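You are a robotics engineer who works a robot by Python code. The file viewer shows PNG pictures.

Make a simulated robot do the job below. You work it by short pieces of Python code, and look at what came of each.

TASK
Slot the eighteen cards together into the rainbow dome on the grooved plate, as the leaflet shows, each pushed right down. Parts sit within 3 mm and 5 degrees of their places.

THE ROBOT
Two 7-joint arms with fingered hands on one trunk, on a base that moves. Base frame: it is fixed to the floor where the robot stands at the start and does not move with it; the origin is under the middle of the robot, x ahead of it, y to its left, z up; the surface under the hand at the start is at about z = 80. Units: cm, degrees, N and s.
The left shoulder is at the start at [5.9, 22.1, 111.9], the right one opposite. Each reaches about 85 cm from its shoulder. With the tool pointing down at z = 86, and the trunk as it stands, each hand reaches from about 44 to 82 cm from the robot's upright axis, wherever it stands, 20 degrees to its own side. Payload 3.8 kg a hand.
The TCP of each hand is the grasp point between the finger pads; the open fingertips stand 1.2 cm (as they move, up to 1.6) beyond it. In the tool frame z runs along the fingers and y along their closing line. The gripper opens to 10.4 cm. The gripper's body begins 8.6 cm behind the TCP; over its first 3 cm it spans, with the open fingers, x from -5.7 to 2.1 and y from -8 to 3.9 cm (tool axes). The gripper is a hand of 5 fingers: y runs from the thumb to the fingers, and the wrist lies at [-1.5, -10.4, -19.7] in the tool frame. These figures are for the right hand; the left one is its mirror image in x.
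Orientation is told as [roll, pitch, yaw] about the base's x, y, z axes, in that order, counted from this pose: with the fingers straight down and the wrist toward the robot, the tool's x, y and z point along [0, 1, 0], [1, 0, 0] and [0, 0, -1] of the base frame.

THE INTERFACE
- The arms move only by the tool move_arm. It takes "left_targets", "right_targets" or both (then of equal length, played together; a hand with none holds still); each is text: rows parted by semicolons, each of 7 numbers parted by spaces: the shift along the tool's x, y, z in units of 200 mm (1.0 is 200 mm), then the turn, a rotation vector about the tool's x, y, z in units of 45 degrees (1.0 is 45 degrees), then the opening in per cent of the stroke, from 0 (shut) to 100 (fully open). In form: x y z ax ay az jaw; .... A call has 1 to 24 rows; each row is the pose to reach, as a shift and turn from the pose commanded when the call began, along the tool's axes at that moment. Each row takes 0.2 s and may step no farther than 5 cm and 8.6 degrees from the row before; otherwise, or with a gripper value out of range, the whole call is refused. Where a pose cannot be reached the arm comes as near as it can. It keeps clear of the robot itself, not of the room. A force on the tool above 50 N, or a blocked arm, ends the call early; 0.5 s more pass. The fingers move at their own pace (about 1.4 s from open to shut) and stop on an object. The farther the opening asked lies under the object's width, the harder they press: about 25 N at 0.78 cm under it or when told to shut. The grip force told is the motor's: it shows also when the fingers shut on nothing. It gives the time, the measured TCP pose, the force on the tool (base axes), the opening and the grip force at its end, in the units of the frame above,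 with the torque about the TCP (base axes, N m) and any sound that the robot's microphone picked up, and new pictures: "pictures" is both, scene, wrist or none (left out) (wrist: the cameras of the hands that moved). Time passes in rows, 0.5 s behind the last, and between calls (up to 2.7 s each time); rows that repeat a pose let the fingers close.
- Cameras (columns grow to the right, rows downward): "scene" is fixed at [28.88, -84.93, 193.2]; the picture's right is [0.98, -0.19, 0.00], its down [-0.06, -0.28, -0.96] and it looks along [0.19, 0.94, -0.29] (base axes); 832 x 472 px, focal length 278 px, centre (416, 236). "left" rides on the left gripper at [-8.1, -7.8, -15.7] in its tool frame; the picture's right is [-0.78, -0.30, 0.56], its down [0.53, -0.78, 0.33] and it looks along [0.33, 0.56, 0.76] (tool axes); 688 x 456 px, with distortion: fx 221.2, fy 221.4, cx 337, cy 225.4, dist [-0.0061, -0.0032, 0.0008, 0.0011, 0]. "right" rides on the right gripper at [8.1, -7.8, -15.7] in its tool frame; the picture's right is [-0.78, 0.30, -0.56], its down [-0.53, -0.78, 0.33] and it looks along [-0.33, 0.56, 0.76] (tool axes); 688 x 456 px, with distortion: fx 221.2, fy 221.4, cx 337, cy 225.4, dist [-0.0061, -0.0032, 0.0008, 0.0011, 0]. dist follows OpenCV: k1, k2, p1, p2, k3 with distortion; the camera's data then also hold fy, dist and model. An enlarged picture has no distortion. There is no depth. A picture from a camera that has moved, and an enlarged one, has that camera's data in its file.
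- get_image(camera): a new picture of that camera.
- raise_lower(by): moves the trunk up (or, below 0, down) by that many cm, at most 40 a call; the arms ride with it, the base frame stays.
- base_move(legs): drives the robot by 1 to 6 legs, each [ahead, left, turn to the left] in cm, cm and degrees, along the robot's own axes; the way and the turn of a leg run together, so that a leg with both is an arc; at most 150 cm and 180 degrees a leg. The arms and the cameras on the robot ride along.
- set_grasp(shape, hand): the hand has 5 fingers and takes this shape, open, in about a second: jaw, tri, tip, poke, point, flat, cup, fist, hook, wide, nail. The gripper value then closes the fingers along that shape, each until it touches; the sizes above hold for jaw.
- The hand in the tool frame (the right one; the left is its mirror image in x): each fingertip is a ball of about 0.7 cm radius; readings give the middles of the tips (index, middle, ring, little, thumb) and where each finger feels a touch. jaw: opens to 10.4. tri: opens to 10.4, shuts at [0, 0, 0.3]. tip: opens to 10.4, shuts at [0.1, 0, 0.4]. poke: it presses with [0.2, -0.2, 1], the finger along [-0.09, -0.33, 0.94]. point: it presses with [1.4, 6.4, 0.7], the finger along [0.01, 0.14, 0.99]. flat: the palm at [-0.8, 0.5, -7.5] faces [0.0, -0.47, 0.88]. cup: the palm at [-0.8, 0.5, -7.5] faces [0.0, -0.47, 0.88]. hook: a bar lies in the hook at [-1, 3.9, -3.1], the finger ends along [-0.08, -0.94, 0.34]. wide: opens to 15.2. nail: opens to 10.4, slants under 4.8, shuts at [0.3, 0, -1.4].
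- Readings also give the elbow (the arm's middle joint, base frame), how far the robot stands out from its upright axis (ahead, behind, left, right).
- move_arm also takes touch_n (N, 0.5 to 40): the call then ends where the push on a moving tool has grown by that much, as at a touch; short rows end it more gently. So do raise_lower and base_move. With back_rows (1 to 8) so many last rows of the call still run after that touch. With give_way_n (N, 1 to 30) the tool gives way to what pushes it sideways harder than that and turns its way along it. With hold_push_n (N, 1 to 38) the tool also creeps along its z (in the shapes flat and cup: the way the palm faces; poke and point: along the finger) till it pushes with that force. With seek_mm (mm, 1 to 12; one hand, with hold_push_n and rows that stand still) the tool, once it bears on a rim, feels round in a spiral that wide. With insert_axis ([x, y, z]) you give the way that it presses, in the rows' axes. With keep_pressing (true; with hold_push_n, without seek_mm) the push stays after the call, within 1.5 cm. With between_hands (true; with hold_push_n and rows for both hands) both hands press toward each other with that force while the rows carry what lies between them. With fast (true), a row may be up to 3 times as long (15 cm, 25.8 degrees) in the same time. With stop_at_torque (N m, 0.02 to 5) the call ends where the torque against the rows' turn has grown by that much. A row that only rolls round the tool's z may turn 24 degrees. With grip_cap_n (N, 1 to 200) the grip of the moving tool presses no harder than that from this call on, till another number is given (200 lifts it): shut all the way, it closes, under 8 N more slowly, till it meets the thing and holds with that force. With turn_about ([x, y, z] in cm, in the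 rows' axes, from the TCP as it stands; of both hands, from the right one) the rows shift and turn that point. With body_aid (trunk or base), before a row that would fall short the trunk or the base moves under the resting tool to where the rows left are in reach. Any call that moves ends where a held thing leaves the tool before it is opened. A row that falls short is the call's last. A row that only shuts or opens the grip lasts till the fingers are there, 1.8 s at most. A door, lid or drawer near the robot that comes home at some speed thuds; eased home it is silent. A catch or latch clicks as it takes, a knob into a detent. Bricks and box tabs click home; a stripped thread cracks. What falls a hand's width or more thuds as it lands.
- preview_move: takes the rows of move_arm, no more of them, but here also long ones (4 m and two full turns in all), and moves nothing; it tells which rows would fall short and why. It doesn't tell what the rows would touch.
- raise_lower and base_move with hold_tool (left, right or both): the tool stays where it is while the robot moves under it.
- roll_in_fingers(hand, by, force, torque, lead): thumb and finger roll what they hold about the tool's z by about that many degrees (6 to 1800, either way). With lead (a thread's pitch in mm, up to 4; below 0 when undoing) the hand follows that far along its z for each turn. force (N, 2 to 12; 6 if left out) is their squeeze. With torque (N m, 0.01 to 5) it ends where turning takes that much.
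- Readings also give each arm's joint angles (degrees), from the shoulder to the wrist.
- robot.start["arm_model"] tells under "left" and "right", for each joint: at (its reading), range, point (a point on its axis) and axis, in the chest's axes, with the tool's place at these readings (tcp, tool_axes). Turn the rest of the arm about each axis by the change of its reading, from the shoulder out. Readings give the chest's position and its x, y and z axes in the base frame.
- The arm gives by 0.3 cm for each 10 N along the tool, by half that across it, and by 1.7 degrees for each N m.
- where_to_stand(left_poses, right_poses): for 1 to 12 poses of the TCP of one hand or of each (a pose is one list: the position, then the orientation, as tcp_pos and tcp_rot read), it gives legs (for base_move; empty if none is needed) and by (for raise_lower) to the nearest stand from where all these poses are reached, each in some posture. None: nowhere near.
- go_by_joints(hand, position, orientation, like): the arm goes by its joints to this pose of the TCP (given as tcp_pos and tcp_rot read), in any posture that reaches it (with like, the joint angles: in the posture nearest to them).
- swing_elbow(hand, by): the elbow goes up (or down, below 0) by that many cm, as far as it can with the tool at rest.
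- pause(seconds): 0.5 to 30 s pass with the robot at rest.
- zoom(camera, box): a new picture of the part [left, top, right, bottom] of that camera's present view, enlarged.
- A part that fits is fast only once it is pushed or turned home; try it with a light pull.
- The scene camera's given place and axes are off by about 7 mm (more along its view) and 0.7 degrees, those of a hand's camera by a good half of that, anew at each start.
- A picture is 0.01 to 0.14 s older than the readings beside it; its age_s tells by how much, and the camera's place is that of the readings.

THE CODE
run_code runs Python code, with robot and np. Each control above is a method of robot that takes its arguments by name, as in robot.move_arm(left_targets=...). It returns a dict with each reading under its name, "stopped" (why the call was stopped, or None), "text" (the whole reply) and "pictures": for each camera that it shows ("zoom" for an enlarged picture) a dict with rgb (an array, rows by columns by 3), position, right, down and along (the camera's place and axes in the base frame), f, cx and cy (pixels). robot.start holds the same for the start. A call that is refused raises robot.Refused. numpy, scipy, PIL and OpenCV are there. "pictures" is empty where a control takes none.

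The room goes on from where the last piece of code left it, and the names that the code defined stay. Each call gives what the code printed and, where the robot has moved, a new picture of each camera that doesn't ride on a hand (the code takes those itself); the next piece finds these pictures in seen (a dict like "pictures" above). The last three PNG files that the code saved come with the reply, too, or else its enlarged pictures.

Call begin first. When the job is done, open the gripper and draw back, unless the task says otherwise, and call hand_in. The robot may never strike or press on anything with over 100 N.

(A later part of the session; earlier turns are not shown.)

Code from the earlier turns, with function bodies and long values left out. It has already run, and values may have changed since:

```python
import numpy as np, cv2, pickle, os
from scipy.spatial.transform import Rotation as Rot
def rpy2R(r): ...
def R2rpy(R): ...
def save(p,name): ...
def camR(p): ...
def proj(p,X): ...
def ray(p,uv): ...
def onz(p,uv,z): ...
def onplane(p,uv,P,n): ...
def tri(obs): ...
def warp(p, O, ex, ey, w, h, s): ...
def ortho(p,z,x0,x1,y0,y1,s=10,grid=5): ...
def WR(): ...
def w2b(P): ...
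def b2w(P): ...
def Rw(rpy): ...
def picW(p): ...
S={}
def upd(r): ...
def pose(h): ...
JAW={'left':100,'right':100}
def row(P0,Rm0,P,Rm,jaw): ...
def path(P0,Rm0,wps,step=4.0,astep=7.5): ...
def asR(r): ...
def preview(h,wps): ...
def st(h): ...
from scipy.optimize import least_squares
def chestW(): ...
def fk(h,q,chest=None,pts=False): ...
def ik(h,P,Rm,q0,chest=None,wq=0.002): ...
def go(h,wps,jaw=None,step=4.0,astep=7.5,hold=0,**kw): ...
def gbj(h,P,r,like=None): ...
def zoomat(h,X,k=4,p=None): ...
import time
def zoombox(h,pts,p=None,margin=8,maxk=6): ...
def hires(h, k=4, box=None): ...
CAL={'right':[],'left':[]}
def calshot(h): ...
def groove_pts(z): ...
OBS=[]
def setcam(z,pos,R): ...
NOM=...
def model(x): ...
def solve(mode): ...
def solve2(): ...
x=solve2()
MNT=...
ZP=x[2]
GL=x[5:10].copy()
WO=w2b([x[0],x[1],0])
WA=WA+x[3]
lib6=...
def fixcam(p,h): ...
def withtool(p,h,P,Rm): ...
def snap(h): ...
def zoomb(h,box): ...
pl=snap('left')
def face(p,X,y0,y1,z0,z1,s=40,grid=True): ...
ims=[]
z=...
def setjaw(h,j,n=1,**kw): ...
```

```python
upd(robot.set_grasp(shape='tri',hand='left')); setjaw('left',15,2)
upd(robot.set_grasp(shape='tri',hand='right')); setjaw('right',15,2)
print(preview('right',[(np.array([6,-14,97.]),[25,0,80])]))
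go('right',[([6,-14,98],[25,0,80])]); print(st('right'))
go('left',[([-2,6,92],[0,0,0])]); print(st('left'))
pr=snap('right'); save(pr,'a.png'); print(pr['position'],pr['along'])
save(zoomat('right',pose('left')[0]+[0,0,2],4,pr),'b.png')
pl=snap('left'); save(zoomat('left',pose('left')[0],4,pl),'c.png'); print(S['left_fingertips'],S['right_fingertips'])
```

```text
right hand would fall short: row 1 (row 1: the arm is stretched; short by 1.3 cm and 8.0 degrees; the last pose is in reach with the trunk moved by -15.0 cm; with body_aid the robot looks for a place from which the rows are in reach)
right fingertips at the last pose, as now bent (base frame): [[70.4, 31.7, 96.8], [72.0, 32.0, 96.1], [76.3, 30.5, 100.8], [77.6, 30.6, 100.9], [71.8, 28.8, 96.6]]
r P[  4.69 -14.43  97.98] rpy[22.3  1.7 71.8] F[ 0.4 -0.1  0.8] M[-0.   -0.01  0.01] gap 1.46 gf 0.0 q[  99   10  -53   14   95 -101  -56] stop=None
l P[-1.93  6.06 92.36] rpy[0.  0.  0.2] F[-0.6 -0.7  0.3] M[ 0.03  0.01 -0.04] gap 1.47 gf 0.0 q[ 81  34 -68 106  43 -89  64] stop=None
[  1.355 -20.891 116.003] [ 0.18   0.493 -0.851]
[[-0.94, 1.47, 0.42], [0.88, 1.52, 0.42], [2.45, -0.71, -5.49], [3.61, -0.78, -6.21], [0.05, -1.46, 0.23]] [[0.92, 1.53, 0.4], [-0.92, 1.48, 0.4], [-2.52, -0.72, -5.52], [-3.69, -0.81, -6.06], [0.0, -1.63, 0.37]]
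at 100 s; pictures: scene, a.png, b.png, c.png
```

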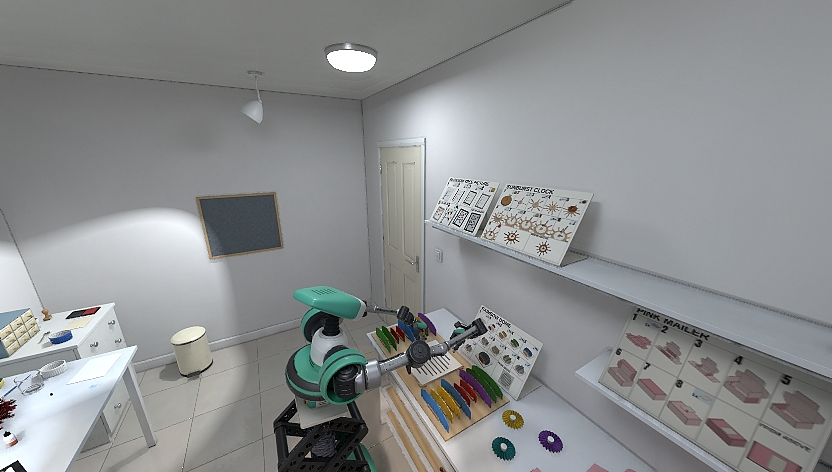

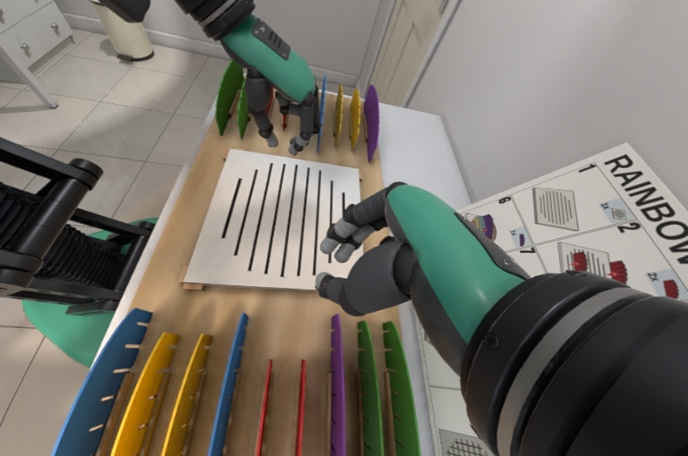

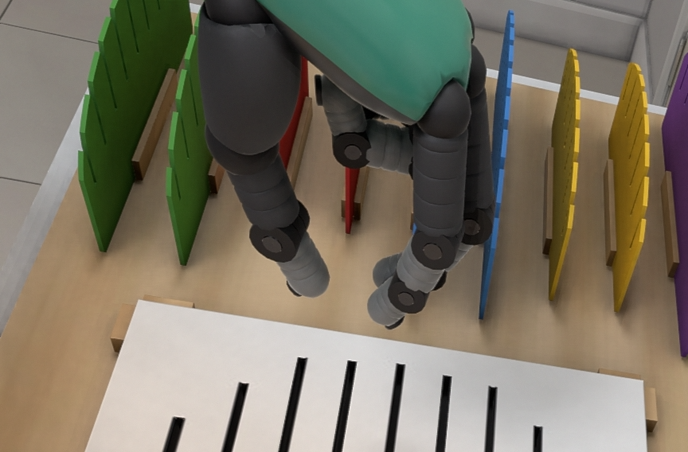

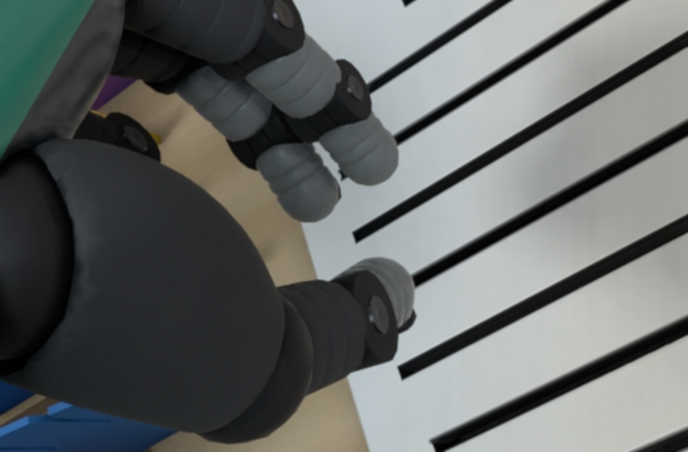

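```python
go('right',[([2,-16,98],[22,0,70])]); print(st('right'))
go('left',[([-2,3,95],[0,0,0]),([-2,2,96],[-40,0,0])]); print(st('left'))
def toolview(p,h,x=0,s=50):
    P,Rm=pose(h); im=warp(p,P+Rm@[x,-6,-8],Rm[:,1],Rm[:,2],12,10,s).copy()
    for y in range(-5,6): cv2.line(im,((y+6)*s,0),((y+6)*s,10*s),(255,255,0) if y==0 else (90,90,255),1)
    for z_ in range(-7,2): cv2.line(im,(0,(z_+8)*s),(12*s,(z_+8)*s),(255,255,0) if z_==0 else (90,90,255),1)
    return im
ims=[]
for sh,j in(('tri',10),('tip',10),('nail',10),('jaw',10)):
    upd(robot.set_grasp(shape=sh,hand='left')); setjaw('left',j,4); upd(robot.pause(seconds=0.5))
    print(sh,S['left_finger_gap'],S['left_fingertips'])
    z=zoomat('right',pose('left')[0]-3*pose('left')[1][:,2],4); ims.append(toolview(z,'left'))
save(np.vstack([np.hstack(ims[:2]),np.hstack(ims[2:])]),'a.png')
```

```text
r P[  1.92 -16.05  98.21] rpy[21.9  0.1 69.9] F[ 0.4 -0.3 -0.3] M[-0.01  0.   -0.02] gap 1.46 gf 0.1 q[ 87  26 -48  48  99 -99 -41] stop=None
l P[-1.66  1.91 95.89] rpy[-40.1  -0.1  -0.2] F[-0.1  0.8  0.4] M[ 0.01  0.02 -0.01] gap 1.47 gf 0.0 q[ 66  43 -53 111  55 -58  72] stop=None
tri 1.03 [[-0.87, 1.17, 0.41], [0.95, 1.21, 0.44], [2.53, -0.68, -5.59], [3.71, -0.87, -6.19], [0.0, -1.33, 0.3]]
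tip 0.86 [[-0.05, 1.26, 0.34], [0.88, -0.35, -4.6], [2.47, -0.66, -5.49], [3.64, -0.84, -6.21], [0.02, -1.49, 0.3]]
nail 1.0 [[-0.24, 1.26, -1.27], [0.89, -0.43, -4.77], [2.47, -0.66, -5.49], [3.71, -0.79, -6.26], [-0.27, -1.38, -1.52]]
jaw 0.99 [[-0.65, 1.16, 0.39], [1.07, 1.2, 0.45], [2.73, 1.25, 0.02], [4.35, 1.54, -1.14], [0.01, -1.27, 0.27]]
at 120 s; pictures: scene, a.png
```

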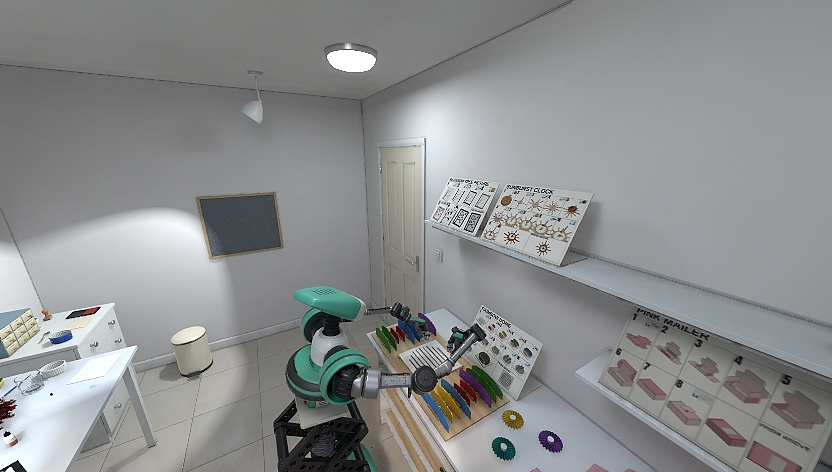

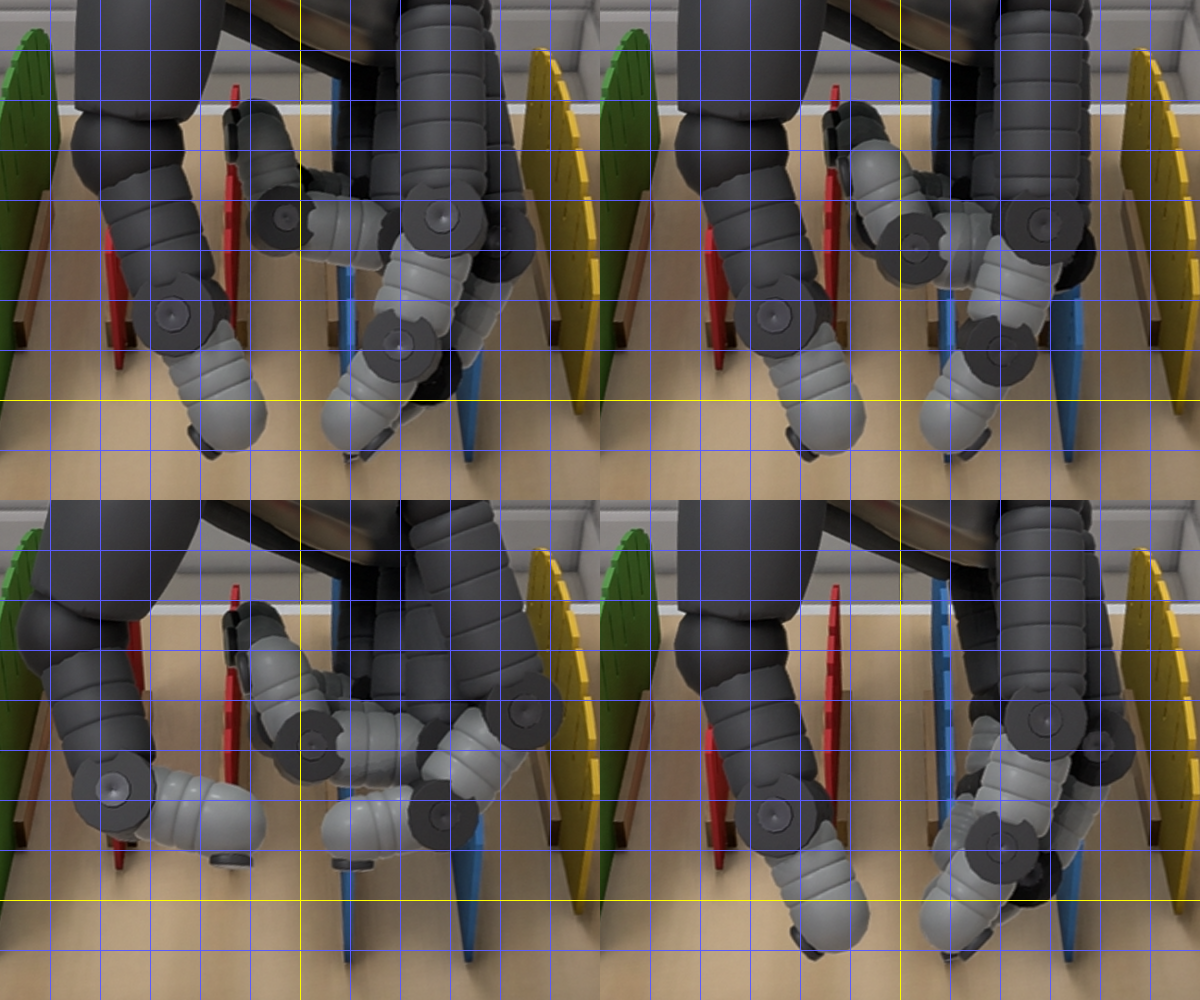

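```python
upd(robot.set_grasp(shape='tri',hand='left')); setjaw('left',10,2)
go('left',[([-6,22,97],[0,0,0])]); print(st('left'))
go('right',[([4,-3,88],[0,0,60])]); print(st('right'))
pr=snap('right'); print(pr['position']); save(pr,'a.png')
z=zoomat('right',[-2.4,11,82.5],6,pr); z2=zoomat('right',[-4.8,-10.5,82.5],6,pr); z3=zoomat('right',[-8,6,82.5],6,pr); z4=zoomat('right',[-6,23,84],6,pr)
save(np.vstack([np.hstack([z['rgb'],z2['rgb']]),np.hstack([z3['rgb'],z4['rgb']])]),'b.png')
```

```text
l P[-6.23 21.98 97.1 ] rpy[0.2 0.1 0.2] F[-0.2  0.3  0.5] M[-0.03 -0.01 -0.02] gap 1.02 gf 0.1 q[ 76  63 -54 122  58 -85  52] stop=None
r P[ 4.06 -3.08 88.34] rpy[ 0.1  0.1 60. ] F[-0.6  0.2  0.1] M[-0.02 -0.    0.  ] gap 1.46 gf 0.1 q[ 76  25 -59  75  76 -68 -20] stop=None
[ -6.686  -5.969 104.409]
at 127 s; pictures: scene, a.png, b.png
```

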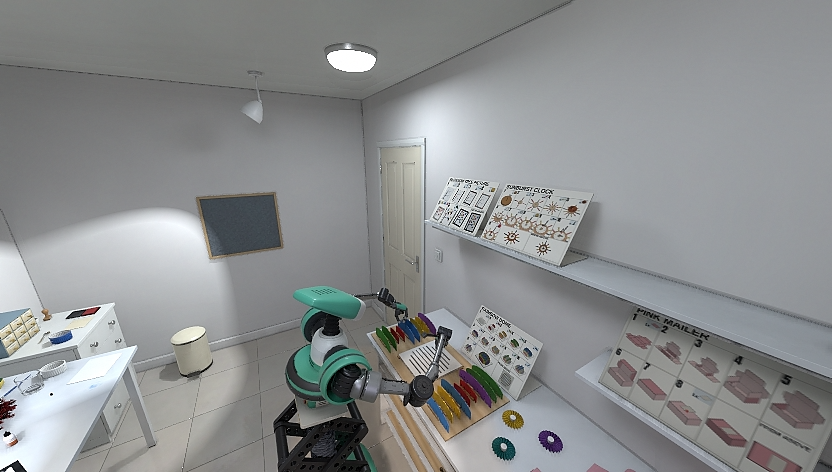

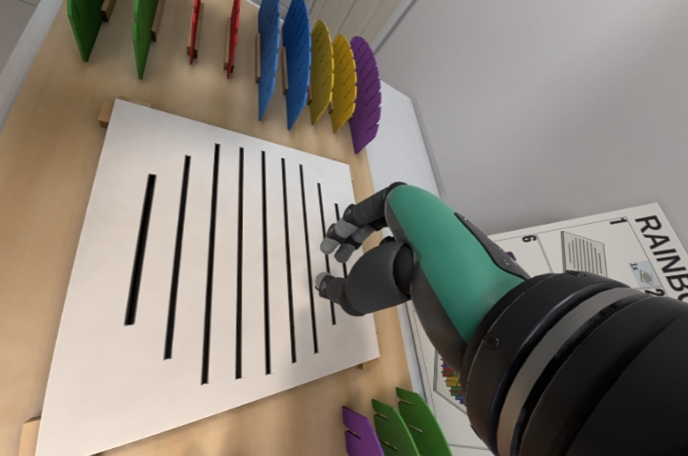

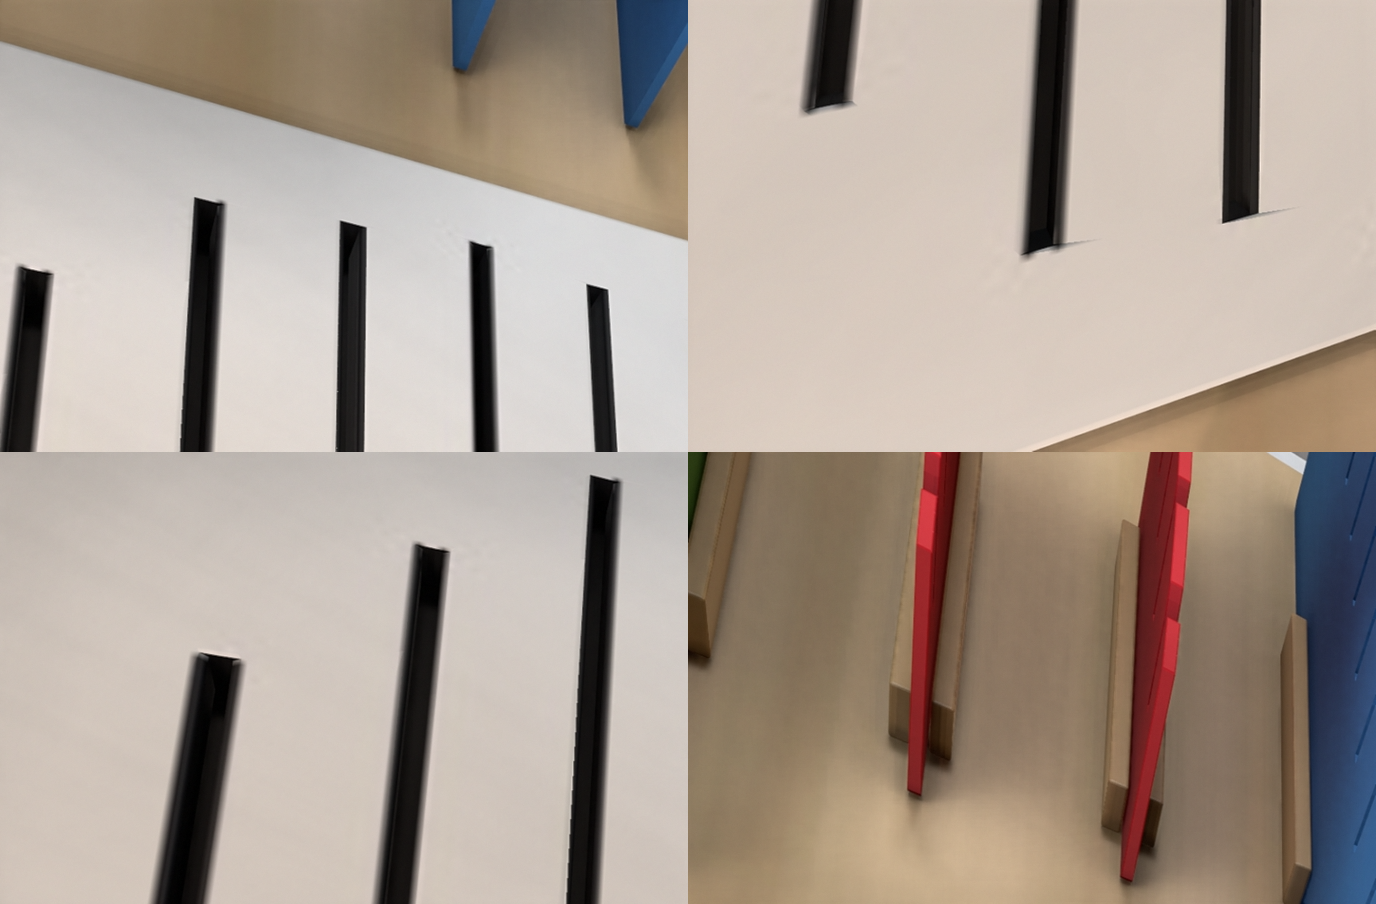

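```python
RK={'right':[],'left':[]}
def rackshots(h,sg,Xs=(-14,-6,2,12)):
    upd(robot.pause(seconds=0.5)); p=snap(h); T=[]
    for X in Xs: T.append(zoombox(h,[[X+dx,sg*28+dy,zz] for dx in(-3,3) for dy in(-12,12) for zz in(81,89)],p,margin=3))
    T.append(zoombox(h,[[x_,y_,82.5] for x_ in(-13,13) for y_ in(-13,13)],p))
    return T
go('right',[([0,-8,97],[0,0,30]),([-14,-36,99],[0,0,0])]); print(st('right'))
T=rackshots('right',-1); RK['right'].append(T)
save(np.vstack([face(T[1],-4.14,-41,-15,80,91,36),face(T[2],3.86,-41,-15,80,91,36)]),'a.png')
save(np.vstack([face(T[3],7.86,-41,-15,80,91,36),face(T[3],15.86,-41,-15,80,91,36)]),'b.png')
save(ortho(snap('right'),81.2,-22,22,-46,-12,20),'c.png')
```

```text
r P[-13.91 -35.77  98.97] rpy[ 0.1  0.3 -0.2] F[ 0.  -0.9 -0.2] M[-0.02  0.01  0.01] gap 1.46 gf 0.0 q[ 66 102 -46 129  82 -62  34] stop=None
at 130 s; pictures: scene, a.png, b.png, c.png
```

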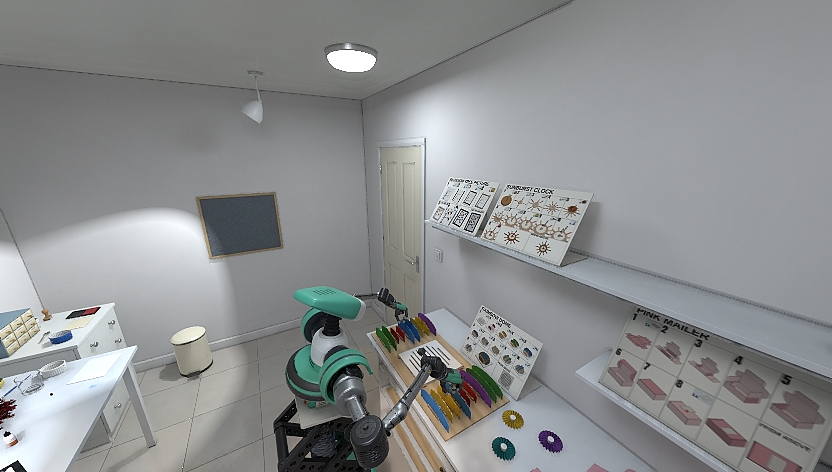

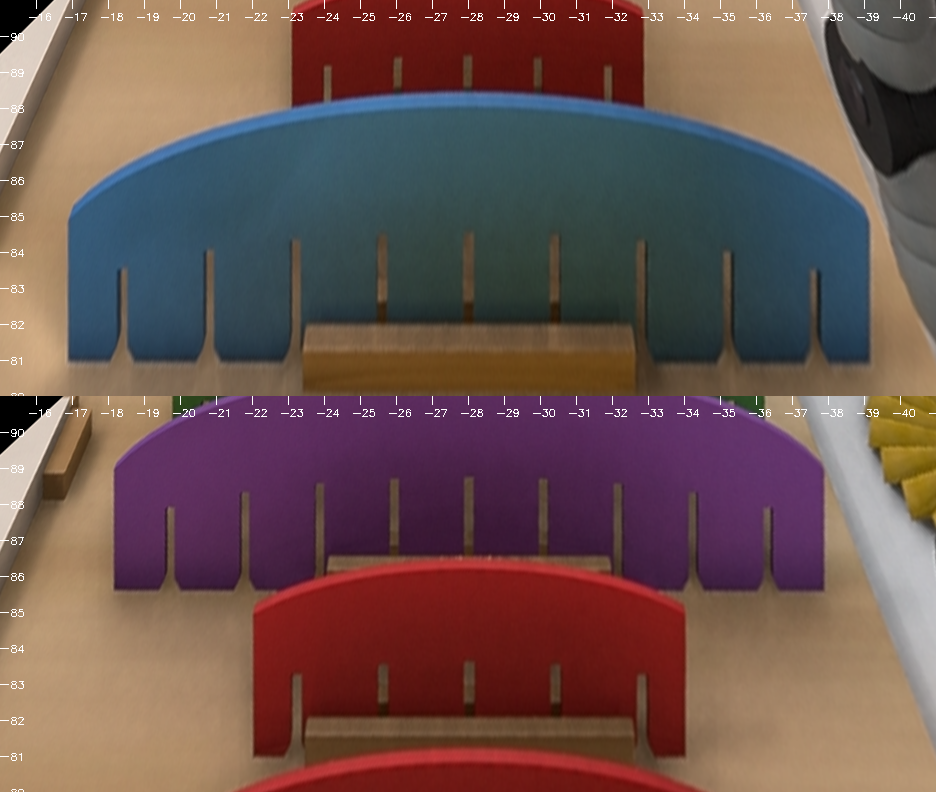

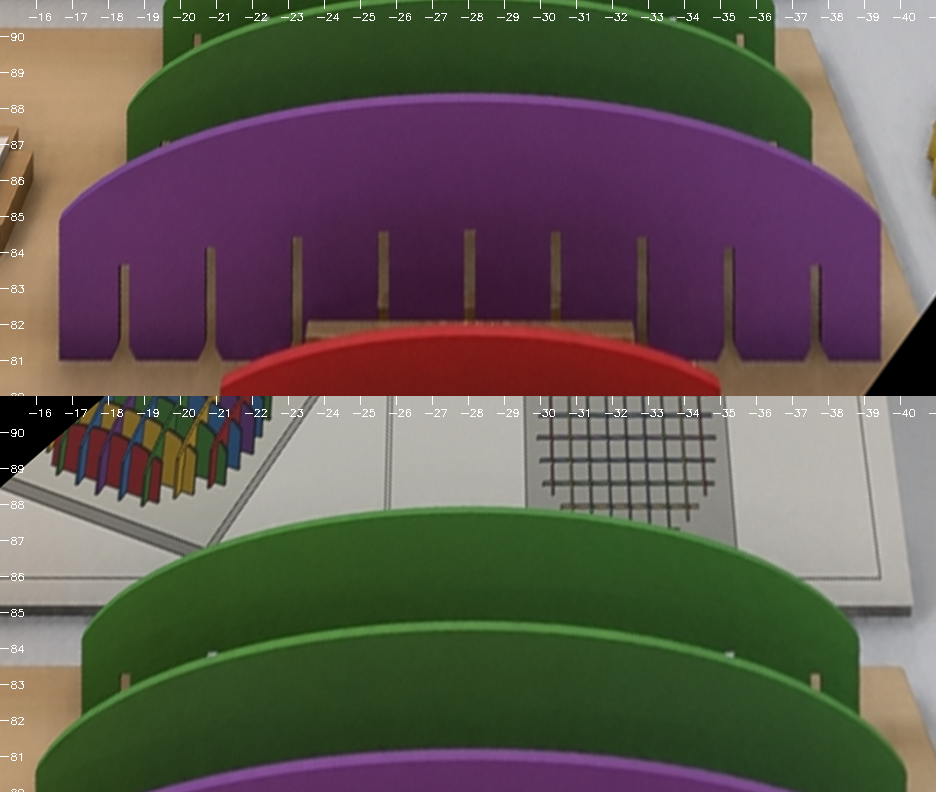

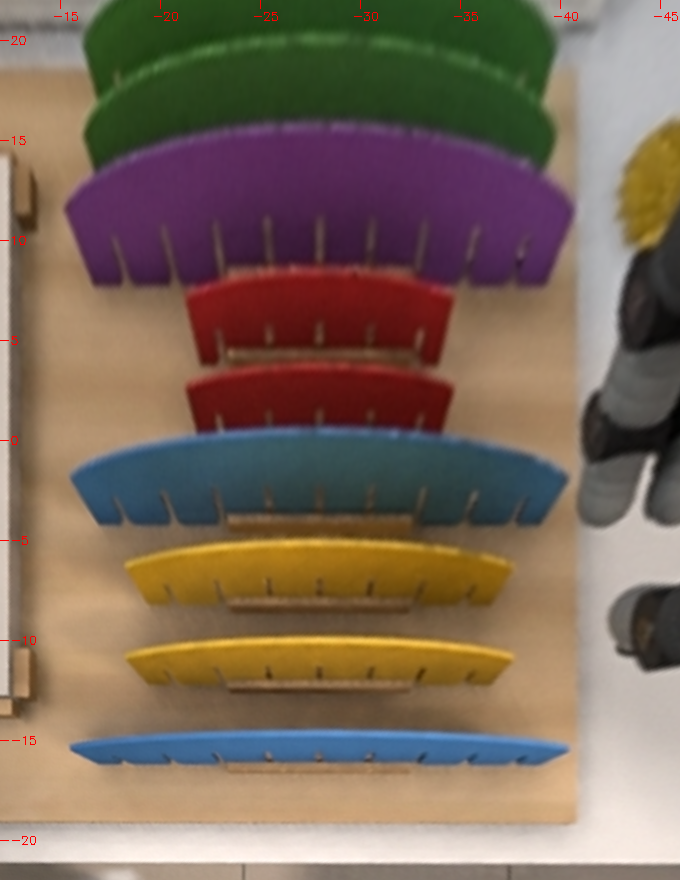

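```python
lib7=r'''
COLS=['purple','blue','green','yellow','red']; NSL=[4,4,4,3,2]
SH=dict(L=np.array([11.33,11.03,10.73,8.54,5.94]),H=7.2,b=5.7,R=12.6,t=0.27,w=0.33,d=1.0)
def dome(r,sh): return sh['H']-sh['b']*(1-np.sqrt(np.clip(1-(r/sh['R'])**2,0.001,1)))
def ctop(c,u,sh=None):
    sh=sh or SH; return dome(np.hypot(u,2.4*c['k']),sh)+(sh['d'] if c['low'] else 0)
def card(k,low,P,R=np.eye(3),name=''): return dict(k=k,low=low,P=np.array(P,float),R=np.array(R,float),name=name)
# local frame: x normal, y along the length, z up from the bottom edge
def inside(c,u,v,sh=None,m=0):
    sh=sh or SH; k=c['k']; top=ctop(c,u,sh)
    ok=(np.abs(u)<sh['L'][k]+m)&(v>-m)&(v<top+m)
    j=np.clip(np.round(u/2.4),-NSL[k],NSL[k]); du=np.abs(u-2.4*j); tj=ctop(c,2.4*j,sh)
    if c['low']: mid=(tj+sh['d'])/2; sl=(v>mid+m)&(du<sh['w']/2-m+np.clip((v-top+0.5)*0.35,0,1))
    else: mid=tj/2; sl=(v<mid-m)&(du<sh['w']/2-m+np.clip((0.5-v)*0.35,0,1))
    return ok&~sl
def samples(c,sh=None):
    # rows: u,v,mu,mv,kind(0 bottom,1 end,2 top,3 slot)
    sh=sh or SH; k=c['k']; L=sh['L'][k]; L0=[11.33,11.03,10.73,8.54,5.94][k]; o=[]; n=NSL[k]
    us=np.arange(-11.1,11.2,0.3); us=us[np.abs(us)<L0-0.25]; du=np.abs(us-2.4*np.clip(np.round(us/2.4),-n,n))
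    ub=us if c['low'] else us[du>0.55]; ut=us[du>0.55] if c['low'] else us
    o.append(np.c_[ub,0*ub,0*ub,0*ub-1,0*ub])
    sl=(ctop(c,ut+.01,sh)-ctop(c,ut-.01,sh))/.02; nn=np.hypot(sl,1)
    o.append(np.c_[ut,ctop(c,ut,sh),-sl/nn,1/nn,0*ut+2])
    f=np.linspace(0.08,0.9,18); he=ctop(c,L,sh)
    for s in(1,-1): o.append(np.c_[0*f+s*L,f*he,0*f+s,0*f,0*f+1])
    f=np.linspace(0.2,0.72,5)
    for j in range(-n,n+1):
        tj=ctop(c,2.4*j,sh)
        v=(tj+sh['d'])/2+f*(tj-sh['d'])/2 if c['low'] else tj/2*(1-f)
        for s in(1,-1): o.append(np.c_[0*f+2.4*j+s*sh['w']/2,v,0*f-s,0*f,0*f+3])
    return np.vstack(o)
def hidden(cards,cam,X,skip=None,m=0.06):
    hid=np.zeros(len(X),bool); who=np.full(len(X),-1)
    for i,c in enumerate(cards):
        if c is skip: continue
        o=(cam-c['P'])@c['R']; x=(X-c['P'])@c['R']; d=x-o
        for off in(-SH['t']/2,0,SH['t']/2):
            t=(off-o[0])/np.where(np.abs(d[:,0])<1e-9,1e-9,d[:,0]); q=o+d*t[:,None]
            hid|=(t>0)&(t<1)&inside(c,q[:,1],q[:,2],m=m)
    return hid
def plate_hides(cam,X):
    t=(ZP-cam[2])/(X[:,2]-cam[2]); q=cam+(X-cam)*t[:,None]
    return (X[:,2]<ZP+0.05)&(np.abs(q[:,0])<13.3)&(np.abs(q[:,1])<13.3)
def klass(rgb):
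    a=np.clip(np.asarray(rgb,np.float32),0,255).reshape(-1,1,3)/255; hsv=cv2.cvtColor(a,cv2.COLOR_RGB2HSV)[:,0]; H,Sa,V=hsv.T
    k=np.full(len(H),-1)
    k[(H>255)&(H<325)&(Sa>0.27)&(V>0.1)]=0
    k[(H>165)&(H<240)&(Sa>0.36)&(V>0.1)]=1
    k[(H>85)&(H<150)&(Sa>0.36)&(V>0.08)]=2
    k[(H>38)&(H<66)&(Sa>0.62)&(V>0.15)]=3
    k[((H>338)|(H<10))&(Sa>0.55)&(V>0.1)]=4
    k[(k<0)&(Sa<0.2)&(V>0.42)]=5   # white
    k[(k<0)&(H>20)&(H<52)&(Sa>=0.2)&(V>0.22)]=6  # wood
    k[(k<0)&(V<0.2)]=7  # dark
    return k.reshape(np.shape(rgb)[:-1])
def profiles(p,uv,n,R):
    s=np.arange(-R-6,R+6.01,0.5); xy=(uv[:,None,:]+s[None,:,None]*n[:,None,:]); tt=np.c_[-n[:,1],n[:,0]]
    if 'f32' not in p: p['f32']=p['rgb'].astype(np.float32)
    I=0
    for o in(-1,0,1):
        q=(xy+o*tt[:,None,:]).astype(np.float32); I=I+cv2.remap(p['f32'],q[...,0],q[...,1],cv2.INTER_LINEAR,borderMode=cv2.BORDER_REPLICATE)/3
    return s,I
def findedge(p,uv,n,R,kin,kout=None,g=5):
    # offset along n of the edge with class kin inside; nan if none
    s,I=profiles(p,uv,n,R); K=klass(I); out=np.full(len(uv),np.nan)
    G=np.zeros(I.shape[:2]); G[:,2:-2]=np.linalg.norm(I[:,4:]-I[:,:-4],axis=2)
    for i in range(len(uv)):
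        k=K[i]; a=k==kin
        b=(k!=kin) if kout is None else np.isin(k,kout)
        idx=np.arange(12,len(s)-12)
        cand=idx[a[idx-g]&b[idx+g]&(G[i,idx]>=G[i,idx-1])&(G[i,idx]>G[i,idx+1])&(G[i,idx]>14)]
        if not len(cand): continue
        j=cand[np.argmin(np.abs(s[cand])-0.01*G[i,cand])]
        A=I[i,j-g-1:j-g+2].mean(0); B=I[i,j+g-1:j+g+2].mean(0); w=B-A
        if kin<5:
            c=A/np.linalg.norm(A); w2=B-(B@c)*c
            if np.linalg.norm(w2)>22: w=w2
            elif np.linalg.norm(B)>0.5*np.linalg.norm(A): continue
        y=I[i,j-g-1:j+g+2]@w; dy=np.clip(np.diff(y),0,None)**2
        if dy.sum()<=0: continue
        out[i]=(dy*(s[j-g-1:j+g+1]+0.25)).sum()/dy.sum()
    return out
def inpic(p,uv,m):
    H,W=p['rgb'].shape[:2]; return (uv[:,0]>m)&(uv[:,0]<W-m)&(uv[:,1]>m)&(uv[:,1]<H-m)
def normals(p,X,T,M):
    uv=proj(p,X); t=proj(p,X+0.02*T)-uv; tl=np.linalg.norm(t,axis=1); t=t/np.maximum(tl,1e-9)[:,None]; n=np.c_[-t[:,1],t[:,0]]
    sc=((proj(p,X+0.02*M)-uv)*n).sum(1)/0.02; n=n*np.sign(sc)[:,None]
    return uv,n,np.abs(sc),tl/0.02
def cardpts(c,side,idx,sh=None):
    sh=sh or SH; s=samples(c,sh)[idx]; return np.c_[side*sh['t']/2,s[:,0],s[:,1]]@c['R'].T+c['P']
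def meas_card(p,c,cards,Rcm,rack=False):
    s=samples(c); cam=p['position']; o=(cam-c['P'])@c['R']
    wall=(o[1]-s[:,0])*s[:,2]+(o[2]-s[:,1])*s[:,3]>0
    side=np.where(wall,-1,1)*np.sign(o[0])
    idx=np.arange(len(s)); X=cardpts(c,side,idx); M=np.c_[0*s[:,0],s[:,2],s[:,3]]@c['R'].T; T=np.c_[0*s[:,0],-s[:,3],s[:,2]]@c['R'].T
    uv,n,sc,tl=normals(p,X,T,M); dist=np.linalg.norm(X-cam,axis=1); pxcm=p['f']/dist
    ok=inpic(p,uv,8)&(tl>0.25*pxcm)&(sc>0.08*pxcm)
    if not ok.any(): return None
    v=(X-cam)/dist[:,None]; N3=np.cross(v,T); N3/=np.linalg.norm(N3,axis=1,keepdims=True); N3*=np.sign((N3*M).sum(1))[:,None]
    e=(3.5/pxcm)[:,None]
    ok&=~hidden(cards,cam,X-N3*e,skip=c)&~hidden(cards,cam,X+N3*e,skip=c)&~plate_hides(cam,X)
    far=cam+(X+N3*e*1.2-cam)*3
    ok&=~hidden([d for d in cards if d['k']==c['k']],cam,far,m=0)
    if rack: ok&=~((s[:,1]<1.3)&(np.abs(s[:,0])<5.2))
    if not ok.any(): return None
    idx=idx[ok]; R=int(np.clip(Rcm*np.median(pxcm),2,40)); off=findedge(p,uv[ok],n[ok],R,c['k']); g=np.isfinite(off)
    if not g.any(): return None
    return dict(idx=idx[g],side=side[ok][g],uv=(uv[ok]+n[ok]*off[:,None])[g],n=n[ok][g],pxcm=pxcm[ok][g],kind=s[idx[g],4])
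PH=13.0; GW=np.array([0.2,0.21,0.21,0.22,0.27])
def plate_samples(ph=None,gw=None):
    ph=PH if ph is None else ph; gw=GW if gw is None else gw; o=[]; f=np.arange(-0.98,0.981,0.04)
    for s in(1,-1):
        o.append(np.c_[0*f+s*ph,f*ph,0*f+s,0*f,0*f-1]); o.append(np.c_[f*ph,0*f+s*ph,0*f,0*f+s,0*f-1])
    for i in range(9):
        k=abs(i-4); y=np.arange(-11,11.1,1.0); y=y[np.abs(y)<GL[k]-0.3]
        for s in(1,-1):
            o.append(np.c_[0*y+2.4*(i-4)+s*gw[k],y,0*y-s,0*y,0*y+i])
            o.append(np.array([[2.4*(i-4)+d,s*GL[k],0,-s,i] for d in(-.06,0,.06)]))
    return np.vstack(o)
def meas_plate(p,cards,Rcm,filled=()):
    s=plate_samples(); cam=p['position']; X=np.c_[s[:,:2],0*s[:,0]+ZP]; M=np.c_[s[:,2:4],0*s[:,0]]; T=np.c_[-s[:,3],s[:,2],0*s[:,0]]
    uv,n,sc,tl=normals(p,X,T,M); dist=np.linalg.norm(X-cam,axis=1); pxcm=p['f']/dist
    ok=inpic(p,uv,8)&~np.isin(s[:,4],list(filled))&~((s[:,4]<0)&(((cam-X)*M).sum(1)>-0.5))
    ok&=~hidden(cards,cam,X+M*0.2)&~hidden(cards,cam,X-M*0.2)
    if not ok.any(): return None
    R=int(np.clip(Rcm*np.median(pxcm),2,40)); off=np.full(len(s),np.nan)
    for sel,ko in((ok&(s[:,4]<0),[6]),(ok&(s[:,4]>=0),[7])):
        if sel.any(): off[sel]=findedge(p,uv[sel],n[sel],R,5,ko,g=5 if ko==[6] else 4)
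    g=np.isfinite(off)
    if not g.any(): return None
    return dict(idx=np.where(g)[0],uv=(uv+n*off[:,None])[g],n=n[g],pxcm=pxcm[g],kind=s[g,4])
def draw(p,cards,ms=()):
    im=p['rgb'].copy()
    for c in cards:
        s=samples(c); X=cardpts(c,np.sign(((p['position']-c['P'])@c['R'])[0])*np.ones(len(s)),np.arange(len(s)))
        uv=proj(p,X); ok=~hidden(cards,p['position'],X,skip=c)&inpic(p,uv,0)
        for u in uv[ok]: im[int(round(u[1]))%im.shape[0],int(round(u[0]))%im.shape[1]]=(255,255,255)
    for m in ms:
        if m is None: continue
        for u in m['uv']: cv2.circle(im,(int(round(u[0])),int(round(u[1]))),1,(0,255,255),-1)
    return im
'''
open('lib7.py','w').write(lib7); exec(lib7)
LK=[2,2,4,4,1,1,3,3,0]; UK=[1,3,3,1,4,4,0,2,2]
LOW=[card(k,True,[-16+4*i,28,81.1],name='L%d'%i) for i,k in enumerate(LK)]
UP=[card(k,False,[-16+4*i,-28,81.1],name='U%d'%i) for i,k in enumerate(UK)]
ALL=LOW+UP
p=T[1]; ms=[meas_card(p,c,ALL,0.3,True) for c in UP]; a=draw(p,UP,ms)
p=T[4]; b=draw(p,UP,[meas_plate(p,ALL,0.3)])
save(np.vstack([a,b]),'a.png')
save(ortho(CAL['right'][1][1],82.5,-1,1,-1,1),'b.png') if 0 else None
```

```text
at 130 s; pictures: a.png
```

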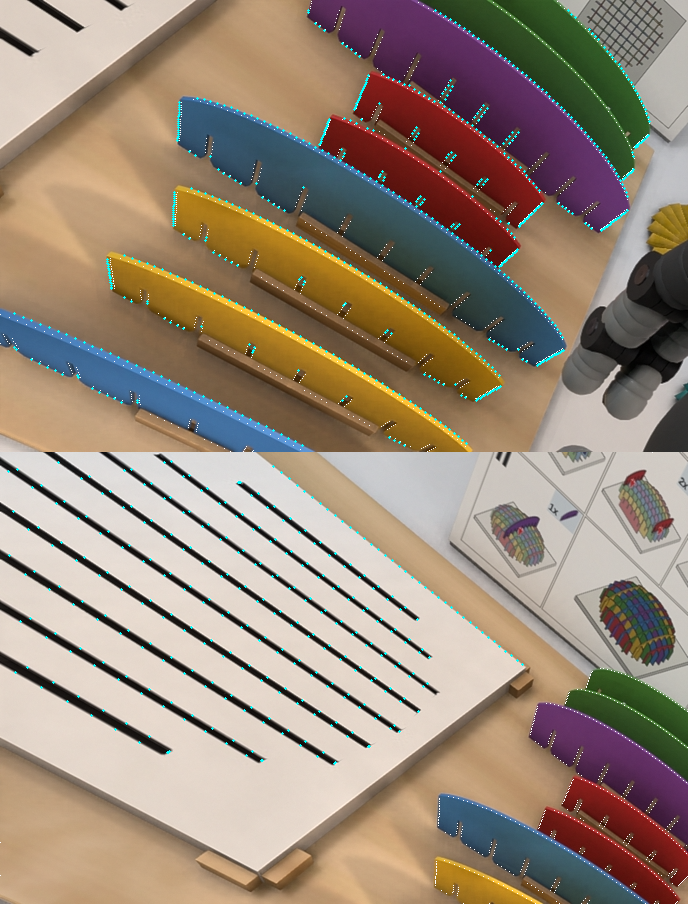

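```python
lib8=r'''
def dpose(P,R,e): return P+e[:3], Rot.from_rotvec(e[3:],degrees=True).as_matrix()@R
def shvec(): return np.r_[SH['L'],SH['H'],SH['b'],SH['R'],SH['t'],SH['w'],SH['d'],PH,GW]
def shun(v): return dict(L=v[:5],H=v[5],b=v[6],R=v[7],t=v[8],w=v[9],d=v[10]),v[11],v[12:17]
def fit(views,free,known=(),sig=None,Rs=(0.4,0.2,0.1),shape=False,filled=(),camsig=(0.07,0.12),verbose=True,useplate=True,cards=None):
    # views: lists of pictures with one tool pose each; free: cards to fit; known: cards used as landmarks
    global SH,PH,GW
    cards=cards or ALL; nv=len(views); nc=len(free)
    sig=sig if sig is not None else [np.array([.5,.5,.5,5,5,5])]*nc
    base=[v[0].get('tool0',v[0]['tool']) for v in views]; cb=[(c['P'].copy(),c['R'].copy()) for c in free]
    x=np.r_[np.zeros(6*nv+6*nc),shvec() if shape else []]; s0=shvec()
    for Rcm in Rs:
        MS=[]
        for vi,v in enumerate(views):
            P,Rm=dpose(*base[vi],x[6*vi:6*vi+6])
            for pi,p in enumerate(v):
                if 'f32' not in p: p['f32']=p['rgb'].astype(np.float32)
                q=withtool(p,p['cam'],P,Rm)
                if useplate:
                    m=meas_plate(q,cards,min(Rcm,0.3),filled)
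                    if m is not None: MS.append((vi,p,None,m))
                for c in list(free)+list(known):
                    m=meas_card(q,c,cards,Rcm if any(c is d for d in free) else min(Rcm,0.3),rack=abs(c['P'][1])>20 and c['P'][2]<82.3)
                    if m is not None: MS.append((vi,p,c,m))
        cache={}
        def parts(x):
            sh,ph,gw=shun(x[6*nv+6*nc:]) if shape else (SH,PH,GW)
            key=tuple(x[6*nv+6*nc:])
            if key not in cache: cache[key]={'plate':plate_samples(ph,gw)}
            ca=cache[key]; tp=[dpose(*base[i],x[6*i:6*i+6]) for i in range(nv)]
            cp={id(c):dpose(*cb[i],x[6*nv+6*i:6*nv+6*i+6]) for i,c in enumerate(free)}; out=[]
            for vi,p,c,m in MS:
                q=withtool(p,p['cam'],*tp[vi])
                if c is None: s=ca['plate'][m['idx']]; X=np.c_[s[:,:2],0*s[:,0]+ZP]
                else:
                    kk=(c['k'],c['low'])
                    if kk not in ca: ca[kk]=samples(c,sh)
                    s=ca[kk][m['idx']]; P,R=cp.get(id(c),(c['P'],c['R'])); X=np.c_[m['side']*sh['t']/2,s[:,0],s[:,1]]@R.T+P
                out.append(((proj(q,X)-m['uv'])*m['n']).sum(1))
            return out
        def f(x):
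            r=np.concatenate(parts(x)); sc=0.6; r=np.sign(r)*np.sqrt(np.log1p((r/sc)**2))*sc/1.2
            pr=[x[6*i:6*i+6]/np.repeat(camsig,3) for i in range(nv)]+[x[6*nv+6*i:6*nv+6*i+6]/sig[i] for i in range(nc)]
            if shape: pr.append((x[6*nv+6*nc:]-s0)/0.5)
            return np.concatenate([r]+pr)
        sol=least_squares(f,x,method='lm',max_nfev=12*(len(x)+1),diff_step=None,xtol=1e-4,ftol=1e-4); x=sol.x
        for i,c in enumerate(free): c['P'],c['R']=dpose(*cb[i],x[6*nv+6*i:6*nv+6*i+6])
        if shape: SH,PH,GW=shun(x[6*nv+6*nc:].copy())
    sd=np.sqrt(np.diag(np.linalg.inv(sol.jac.T@sol.jac))); rr=parts(x); out=[]
    for vi,v in enumerate(views):
        P,Rm=dpose(*base[vi],x[6*vi:6*vi+6])
        for pi,p in enumerate(v):
            p['tool0']=base[vi]; p['ms']=[m for a,b,c,m in MS if b is p]; p.update(withtool(p,p['cam'],P,Rm))
        r=[r_ for r_,m in zip(rr,MS) if m[0]==vi]
        if verbose and r: r=np.concatenate(r); print(' view',v[0]['cam'],'n',len(r),'med|r| %.2f'%np.median(np.abs(r)),'d',np.round(x[6*vi:6*vi+6],2),'sd',np.round(sd[6*vi:6*vi+6],2))
    for i,c in enumerate(free):
        r=[r_ for r_,m in zip(rr,MS) if m[2] is c]; r=np.concatenate(r) if r else np.array([9.]); c['sd']=sd[6*nv+6*i:6*nv+6*i+6]; c['n']=len(r); c['med']=np.median(np.abs(r))
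        if verbose: print(' ',cs(c),'n',len(r),'med %.2f'%c['med'],'sd',np.round(c['sd'],2))
    return MS,rr
def cs(c): return '%s %s P%s rot%s'%(c['name'],COLS[c['k']],np.round(c['P'],2),np.round(Rot.from_matrix(c['R']).as_euler('xyz',degrees=True),2))
'''
open('lib8.py','w').write(lib8); exec(lib8)
go('right',[([-2,-26,99],[0,0,0])]); RK['right'].append(rackshots('right',-1,(-12,0,12)))
go('right',[([6,-24,99],[0,0,40])]); RK['right'].append(rackshots('right',-1,(-8,2,12)))
go('right',[([-8,-30,101],[0,0,0])])
go('left',[([-14,36,99],[0,0,0])]); RK['left'].append(rackshots('left',1))
go('left',[([-2,26,99],[0,0,0])]); RK['left'].append(rackshots('left',1,(-12,0,12)))
go('left',[([6,24,99],[0,0,-40])]); RK['left'].append(rackshots('left',1,(-8,2,12)))
t=time.time(); fit(RK['right'],UP,shape=True); print(SH,PH,GW,time.time()-t)
```

```text
view right n 3034 med|r| 0.08 d [ 0.07  0.01  0.04  0.03 -0.09  0.09] sd [0.02 0.02 0.03 0.05 0.05 0.03]
 view right n 1939 med|r| 0.10 d [ 0.04  0.04 -0.01  0.03 -0.02 -0.02] sd [0.02 0.02 0.02 0.04 0.05 0.02]
 view right n 1999 med|r| 0.10 d [ 0.04 -0.02  0.04  0.05 -0.02  0.06] sd [0.02 0.01 0.02 0.03 0.05 0.02]
  U0 blue P[-16.02 -27.96  81.13] rot[-0.13 -0.01 -0.03] n 359 med 0.06 sd [0.01 0.02 0.03 0.14 0.07 0.03]
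  U1 yellow P[-12.02 -27.96  81.14] rot[-0.13  0.04 -0.05] n 390 med 0.09 sd [0.01 0.02 0.03 0.16 0.09 0.04]
  U2 yellow P[ -8.01 -27.96  81.13] rot[-0.03  0.01 -0.05] n 623 med 0.08 sd [0.01 0.01 0.03 0.14 0.09 0.04]
  U3 blue P[ -4.01 -27.96  81.14] rot[-0.03 -0.03 -0.03] n 819 med 0.09 sd [0.01 0.01 0.03 0.12 0.09 0.04]
  U4 red P[ -0.01 -27.97  81.15] rot[ 0.01  0.07 -0.02] n 559 med 0.09 sd [0.02 0.01 0.03 0.22 0.19 0.08]
  U5 red P[  3.99 -27.96  81.16] rot[0.1  0.05 0.01] n 795 med 0.09 sd [0.02 0.01 0.03 0.19 0.22 0.09]
  U6 purple P[  8.   -27.97  81.14] rot[-0.01  0.14 -0.01] n 1140 med 0.10 sd [0.02 0.01 0.03 0.1  0.14 0.06]
  U7 green P[ 12.   -27.98  81.13] rot[-0.06 -0.   -0.02] n 402 med 0.08 sd [0.02 0.01 0.04 0.18 0.26 0.09]
  U8 green P[ 16.02 -27.98  81.11] rot[-0.05 -0.18 -0.03] n 593 med 0.12 sd [0.03 0.01 0.04 0.17 0.32 0.13]
{'L': array([11.393, 11.087, 10.792,  8.591,  5.986]), 'H': np.float64(7.213342501932375), 'b': np.float64(5.209160215186756), 'R': np.float64(12.190361907513564), 't': np.float64(0.2368907653796159), 'w': np.float64(0.30443795682256153), 'd': np.float64(1.0)} 12.985837059302154 [0.208 0.216 0.209 0.212 0.264] 11.054336786270142
at 142 s; pictures: scene, 279_zoom.png, 280_zoom.png, 281_zoom.png
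```

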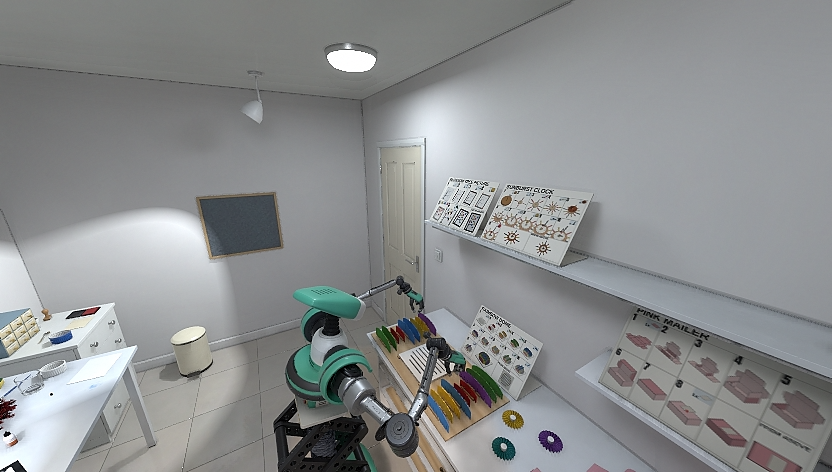

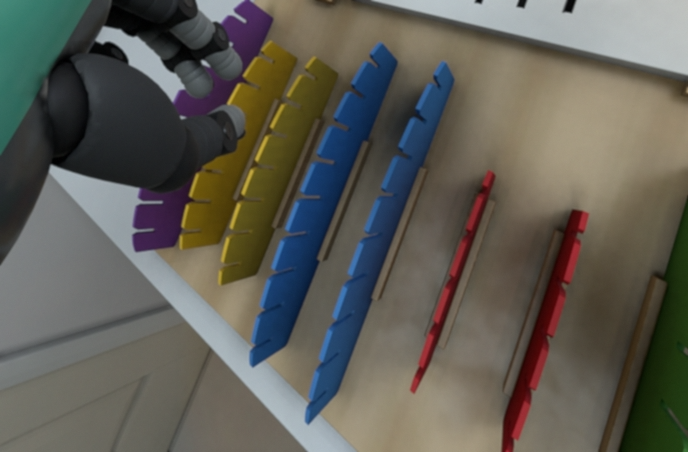

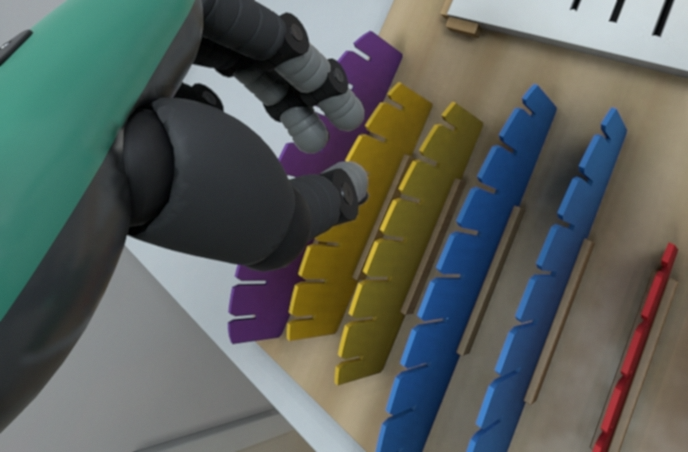

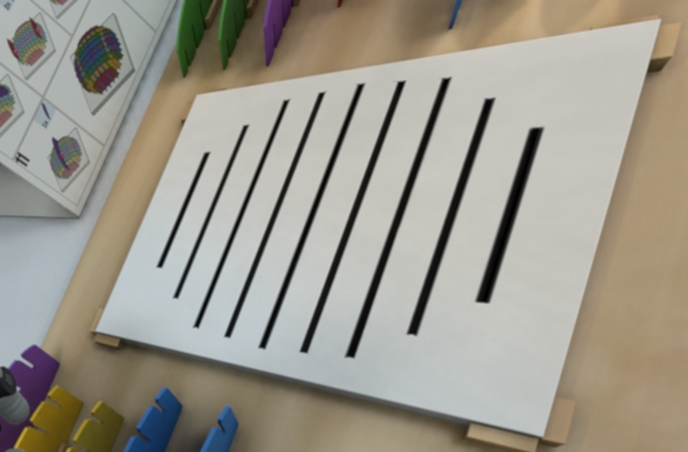

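```python
SHU=dict(SH); 
fit(RK['left'],LOW,shape=True); print(SH,PH,GW)
z=zoomat('left',[-8,22.2,81.3],6)
save(z,'a.png')
```

```text
view left n 3020 med|r| 0.13 d [-0.16 -0.07  0.03  0.06  0.02 -0.03] sd [0.02 0.02 0.03 0.04 0.05 0.03]
 view left n 1839 med|r| 0.16 d [-0.04 -0.05  0.03  0.13  0.07 -0.03] sd [0.02 0.02 0.02 0.04 0.05 0.02]
 view left n 2294 med|r| 0.11 d [ 0.02 -0.06  0.02  0.02 -0.06  0.03] sd [0.02 0.02 0.02 0.03 0.05 0.02]
  L0 green P[-15.99  27.99  81.09] rot[-0.05  0.06 -0.05] n 363 med 0.08 sd [0.01 0.02 0.03 0.11 0.06 0.03]
  L1 green P[-11.98  27.98  81.09] rot[-0.17 -0.03 -0.04] n 515 med 0.09 sd [0.01 0.02 0.03 0.1  0.06 0.03]
  L2 red P[-7.99 27.98 81.11] rot[-0.17 -0.   -0.03] n 478 med 0.13 sd [0.02 0.02 0.03 0.15 0.13 0.06]
  L3 red P[-3.98 27.98 81.12] rot[-0.19  0.   -0.04] n 767 med 0.11 sd [0.01 0.01 0.03 0.13 0.12 0.05]
  L4 blue P[ 0.01 27.98 81.1 ] rot[-0.07  0.08 -0.05] n 951 med 0.10 sd [0.01 0.01 0.03 0.08 0.08 0.03]
  L5 blue P[ 4.01 27.98 81.1 ] rot[-0.13  0.09 -0.08] n 1081 med 0.16 sd [0.01 0.01 0.03 0.08 0.1  0.04]
  L6 yellow P[ 8.02 27.99 81.05] rot[-0.08  0.22 -0.08] n 417 med 0.10 sd [0.02 0.02 0.04 0.13 0.18 0.07]
  L7 yellow P[12.08 27.98 80.88] rot[-0.07  0.18  0.18] n 629 med 0.32 sd [0.02 0.02 0.04 0.13 0.25 0.1 ]
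  L8 purple P[16.03 27.97 81.05] rot[-0.14 -0.3  -0.07] n 660 med 0.14 sd [0.03 0.01 0.04 0.08 0.21 0.07]
{'L': array([11.368, 11.073, 10.774,  8.584,  5.972]), 'H': np.float64(7.256210803346756), 'b': np.float64(5.212499403713805), 'R': np.float64(12.191975120211715), 't': np.float64(0.22100626296001316), 'w': np.float64(0.3256185934261438), 'd': np.float64(1.040861663027357)} 12.992658000815423 [0.184 0.192 0.187 0.196 0.246]
at 142 s; pictures: a.png
```

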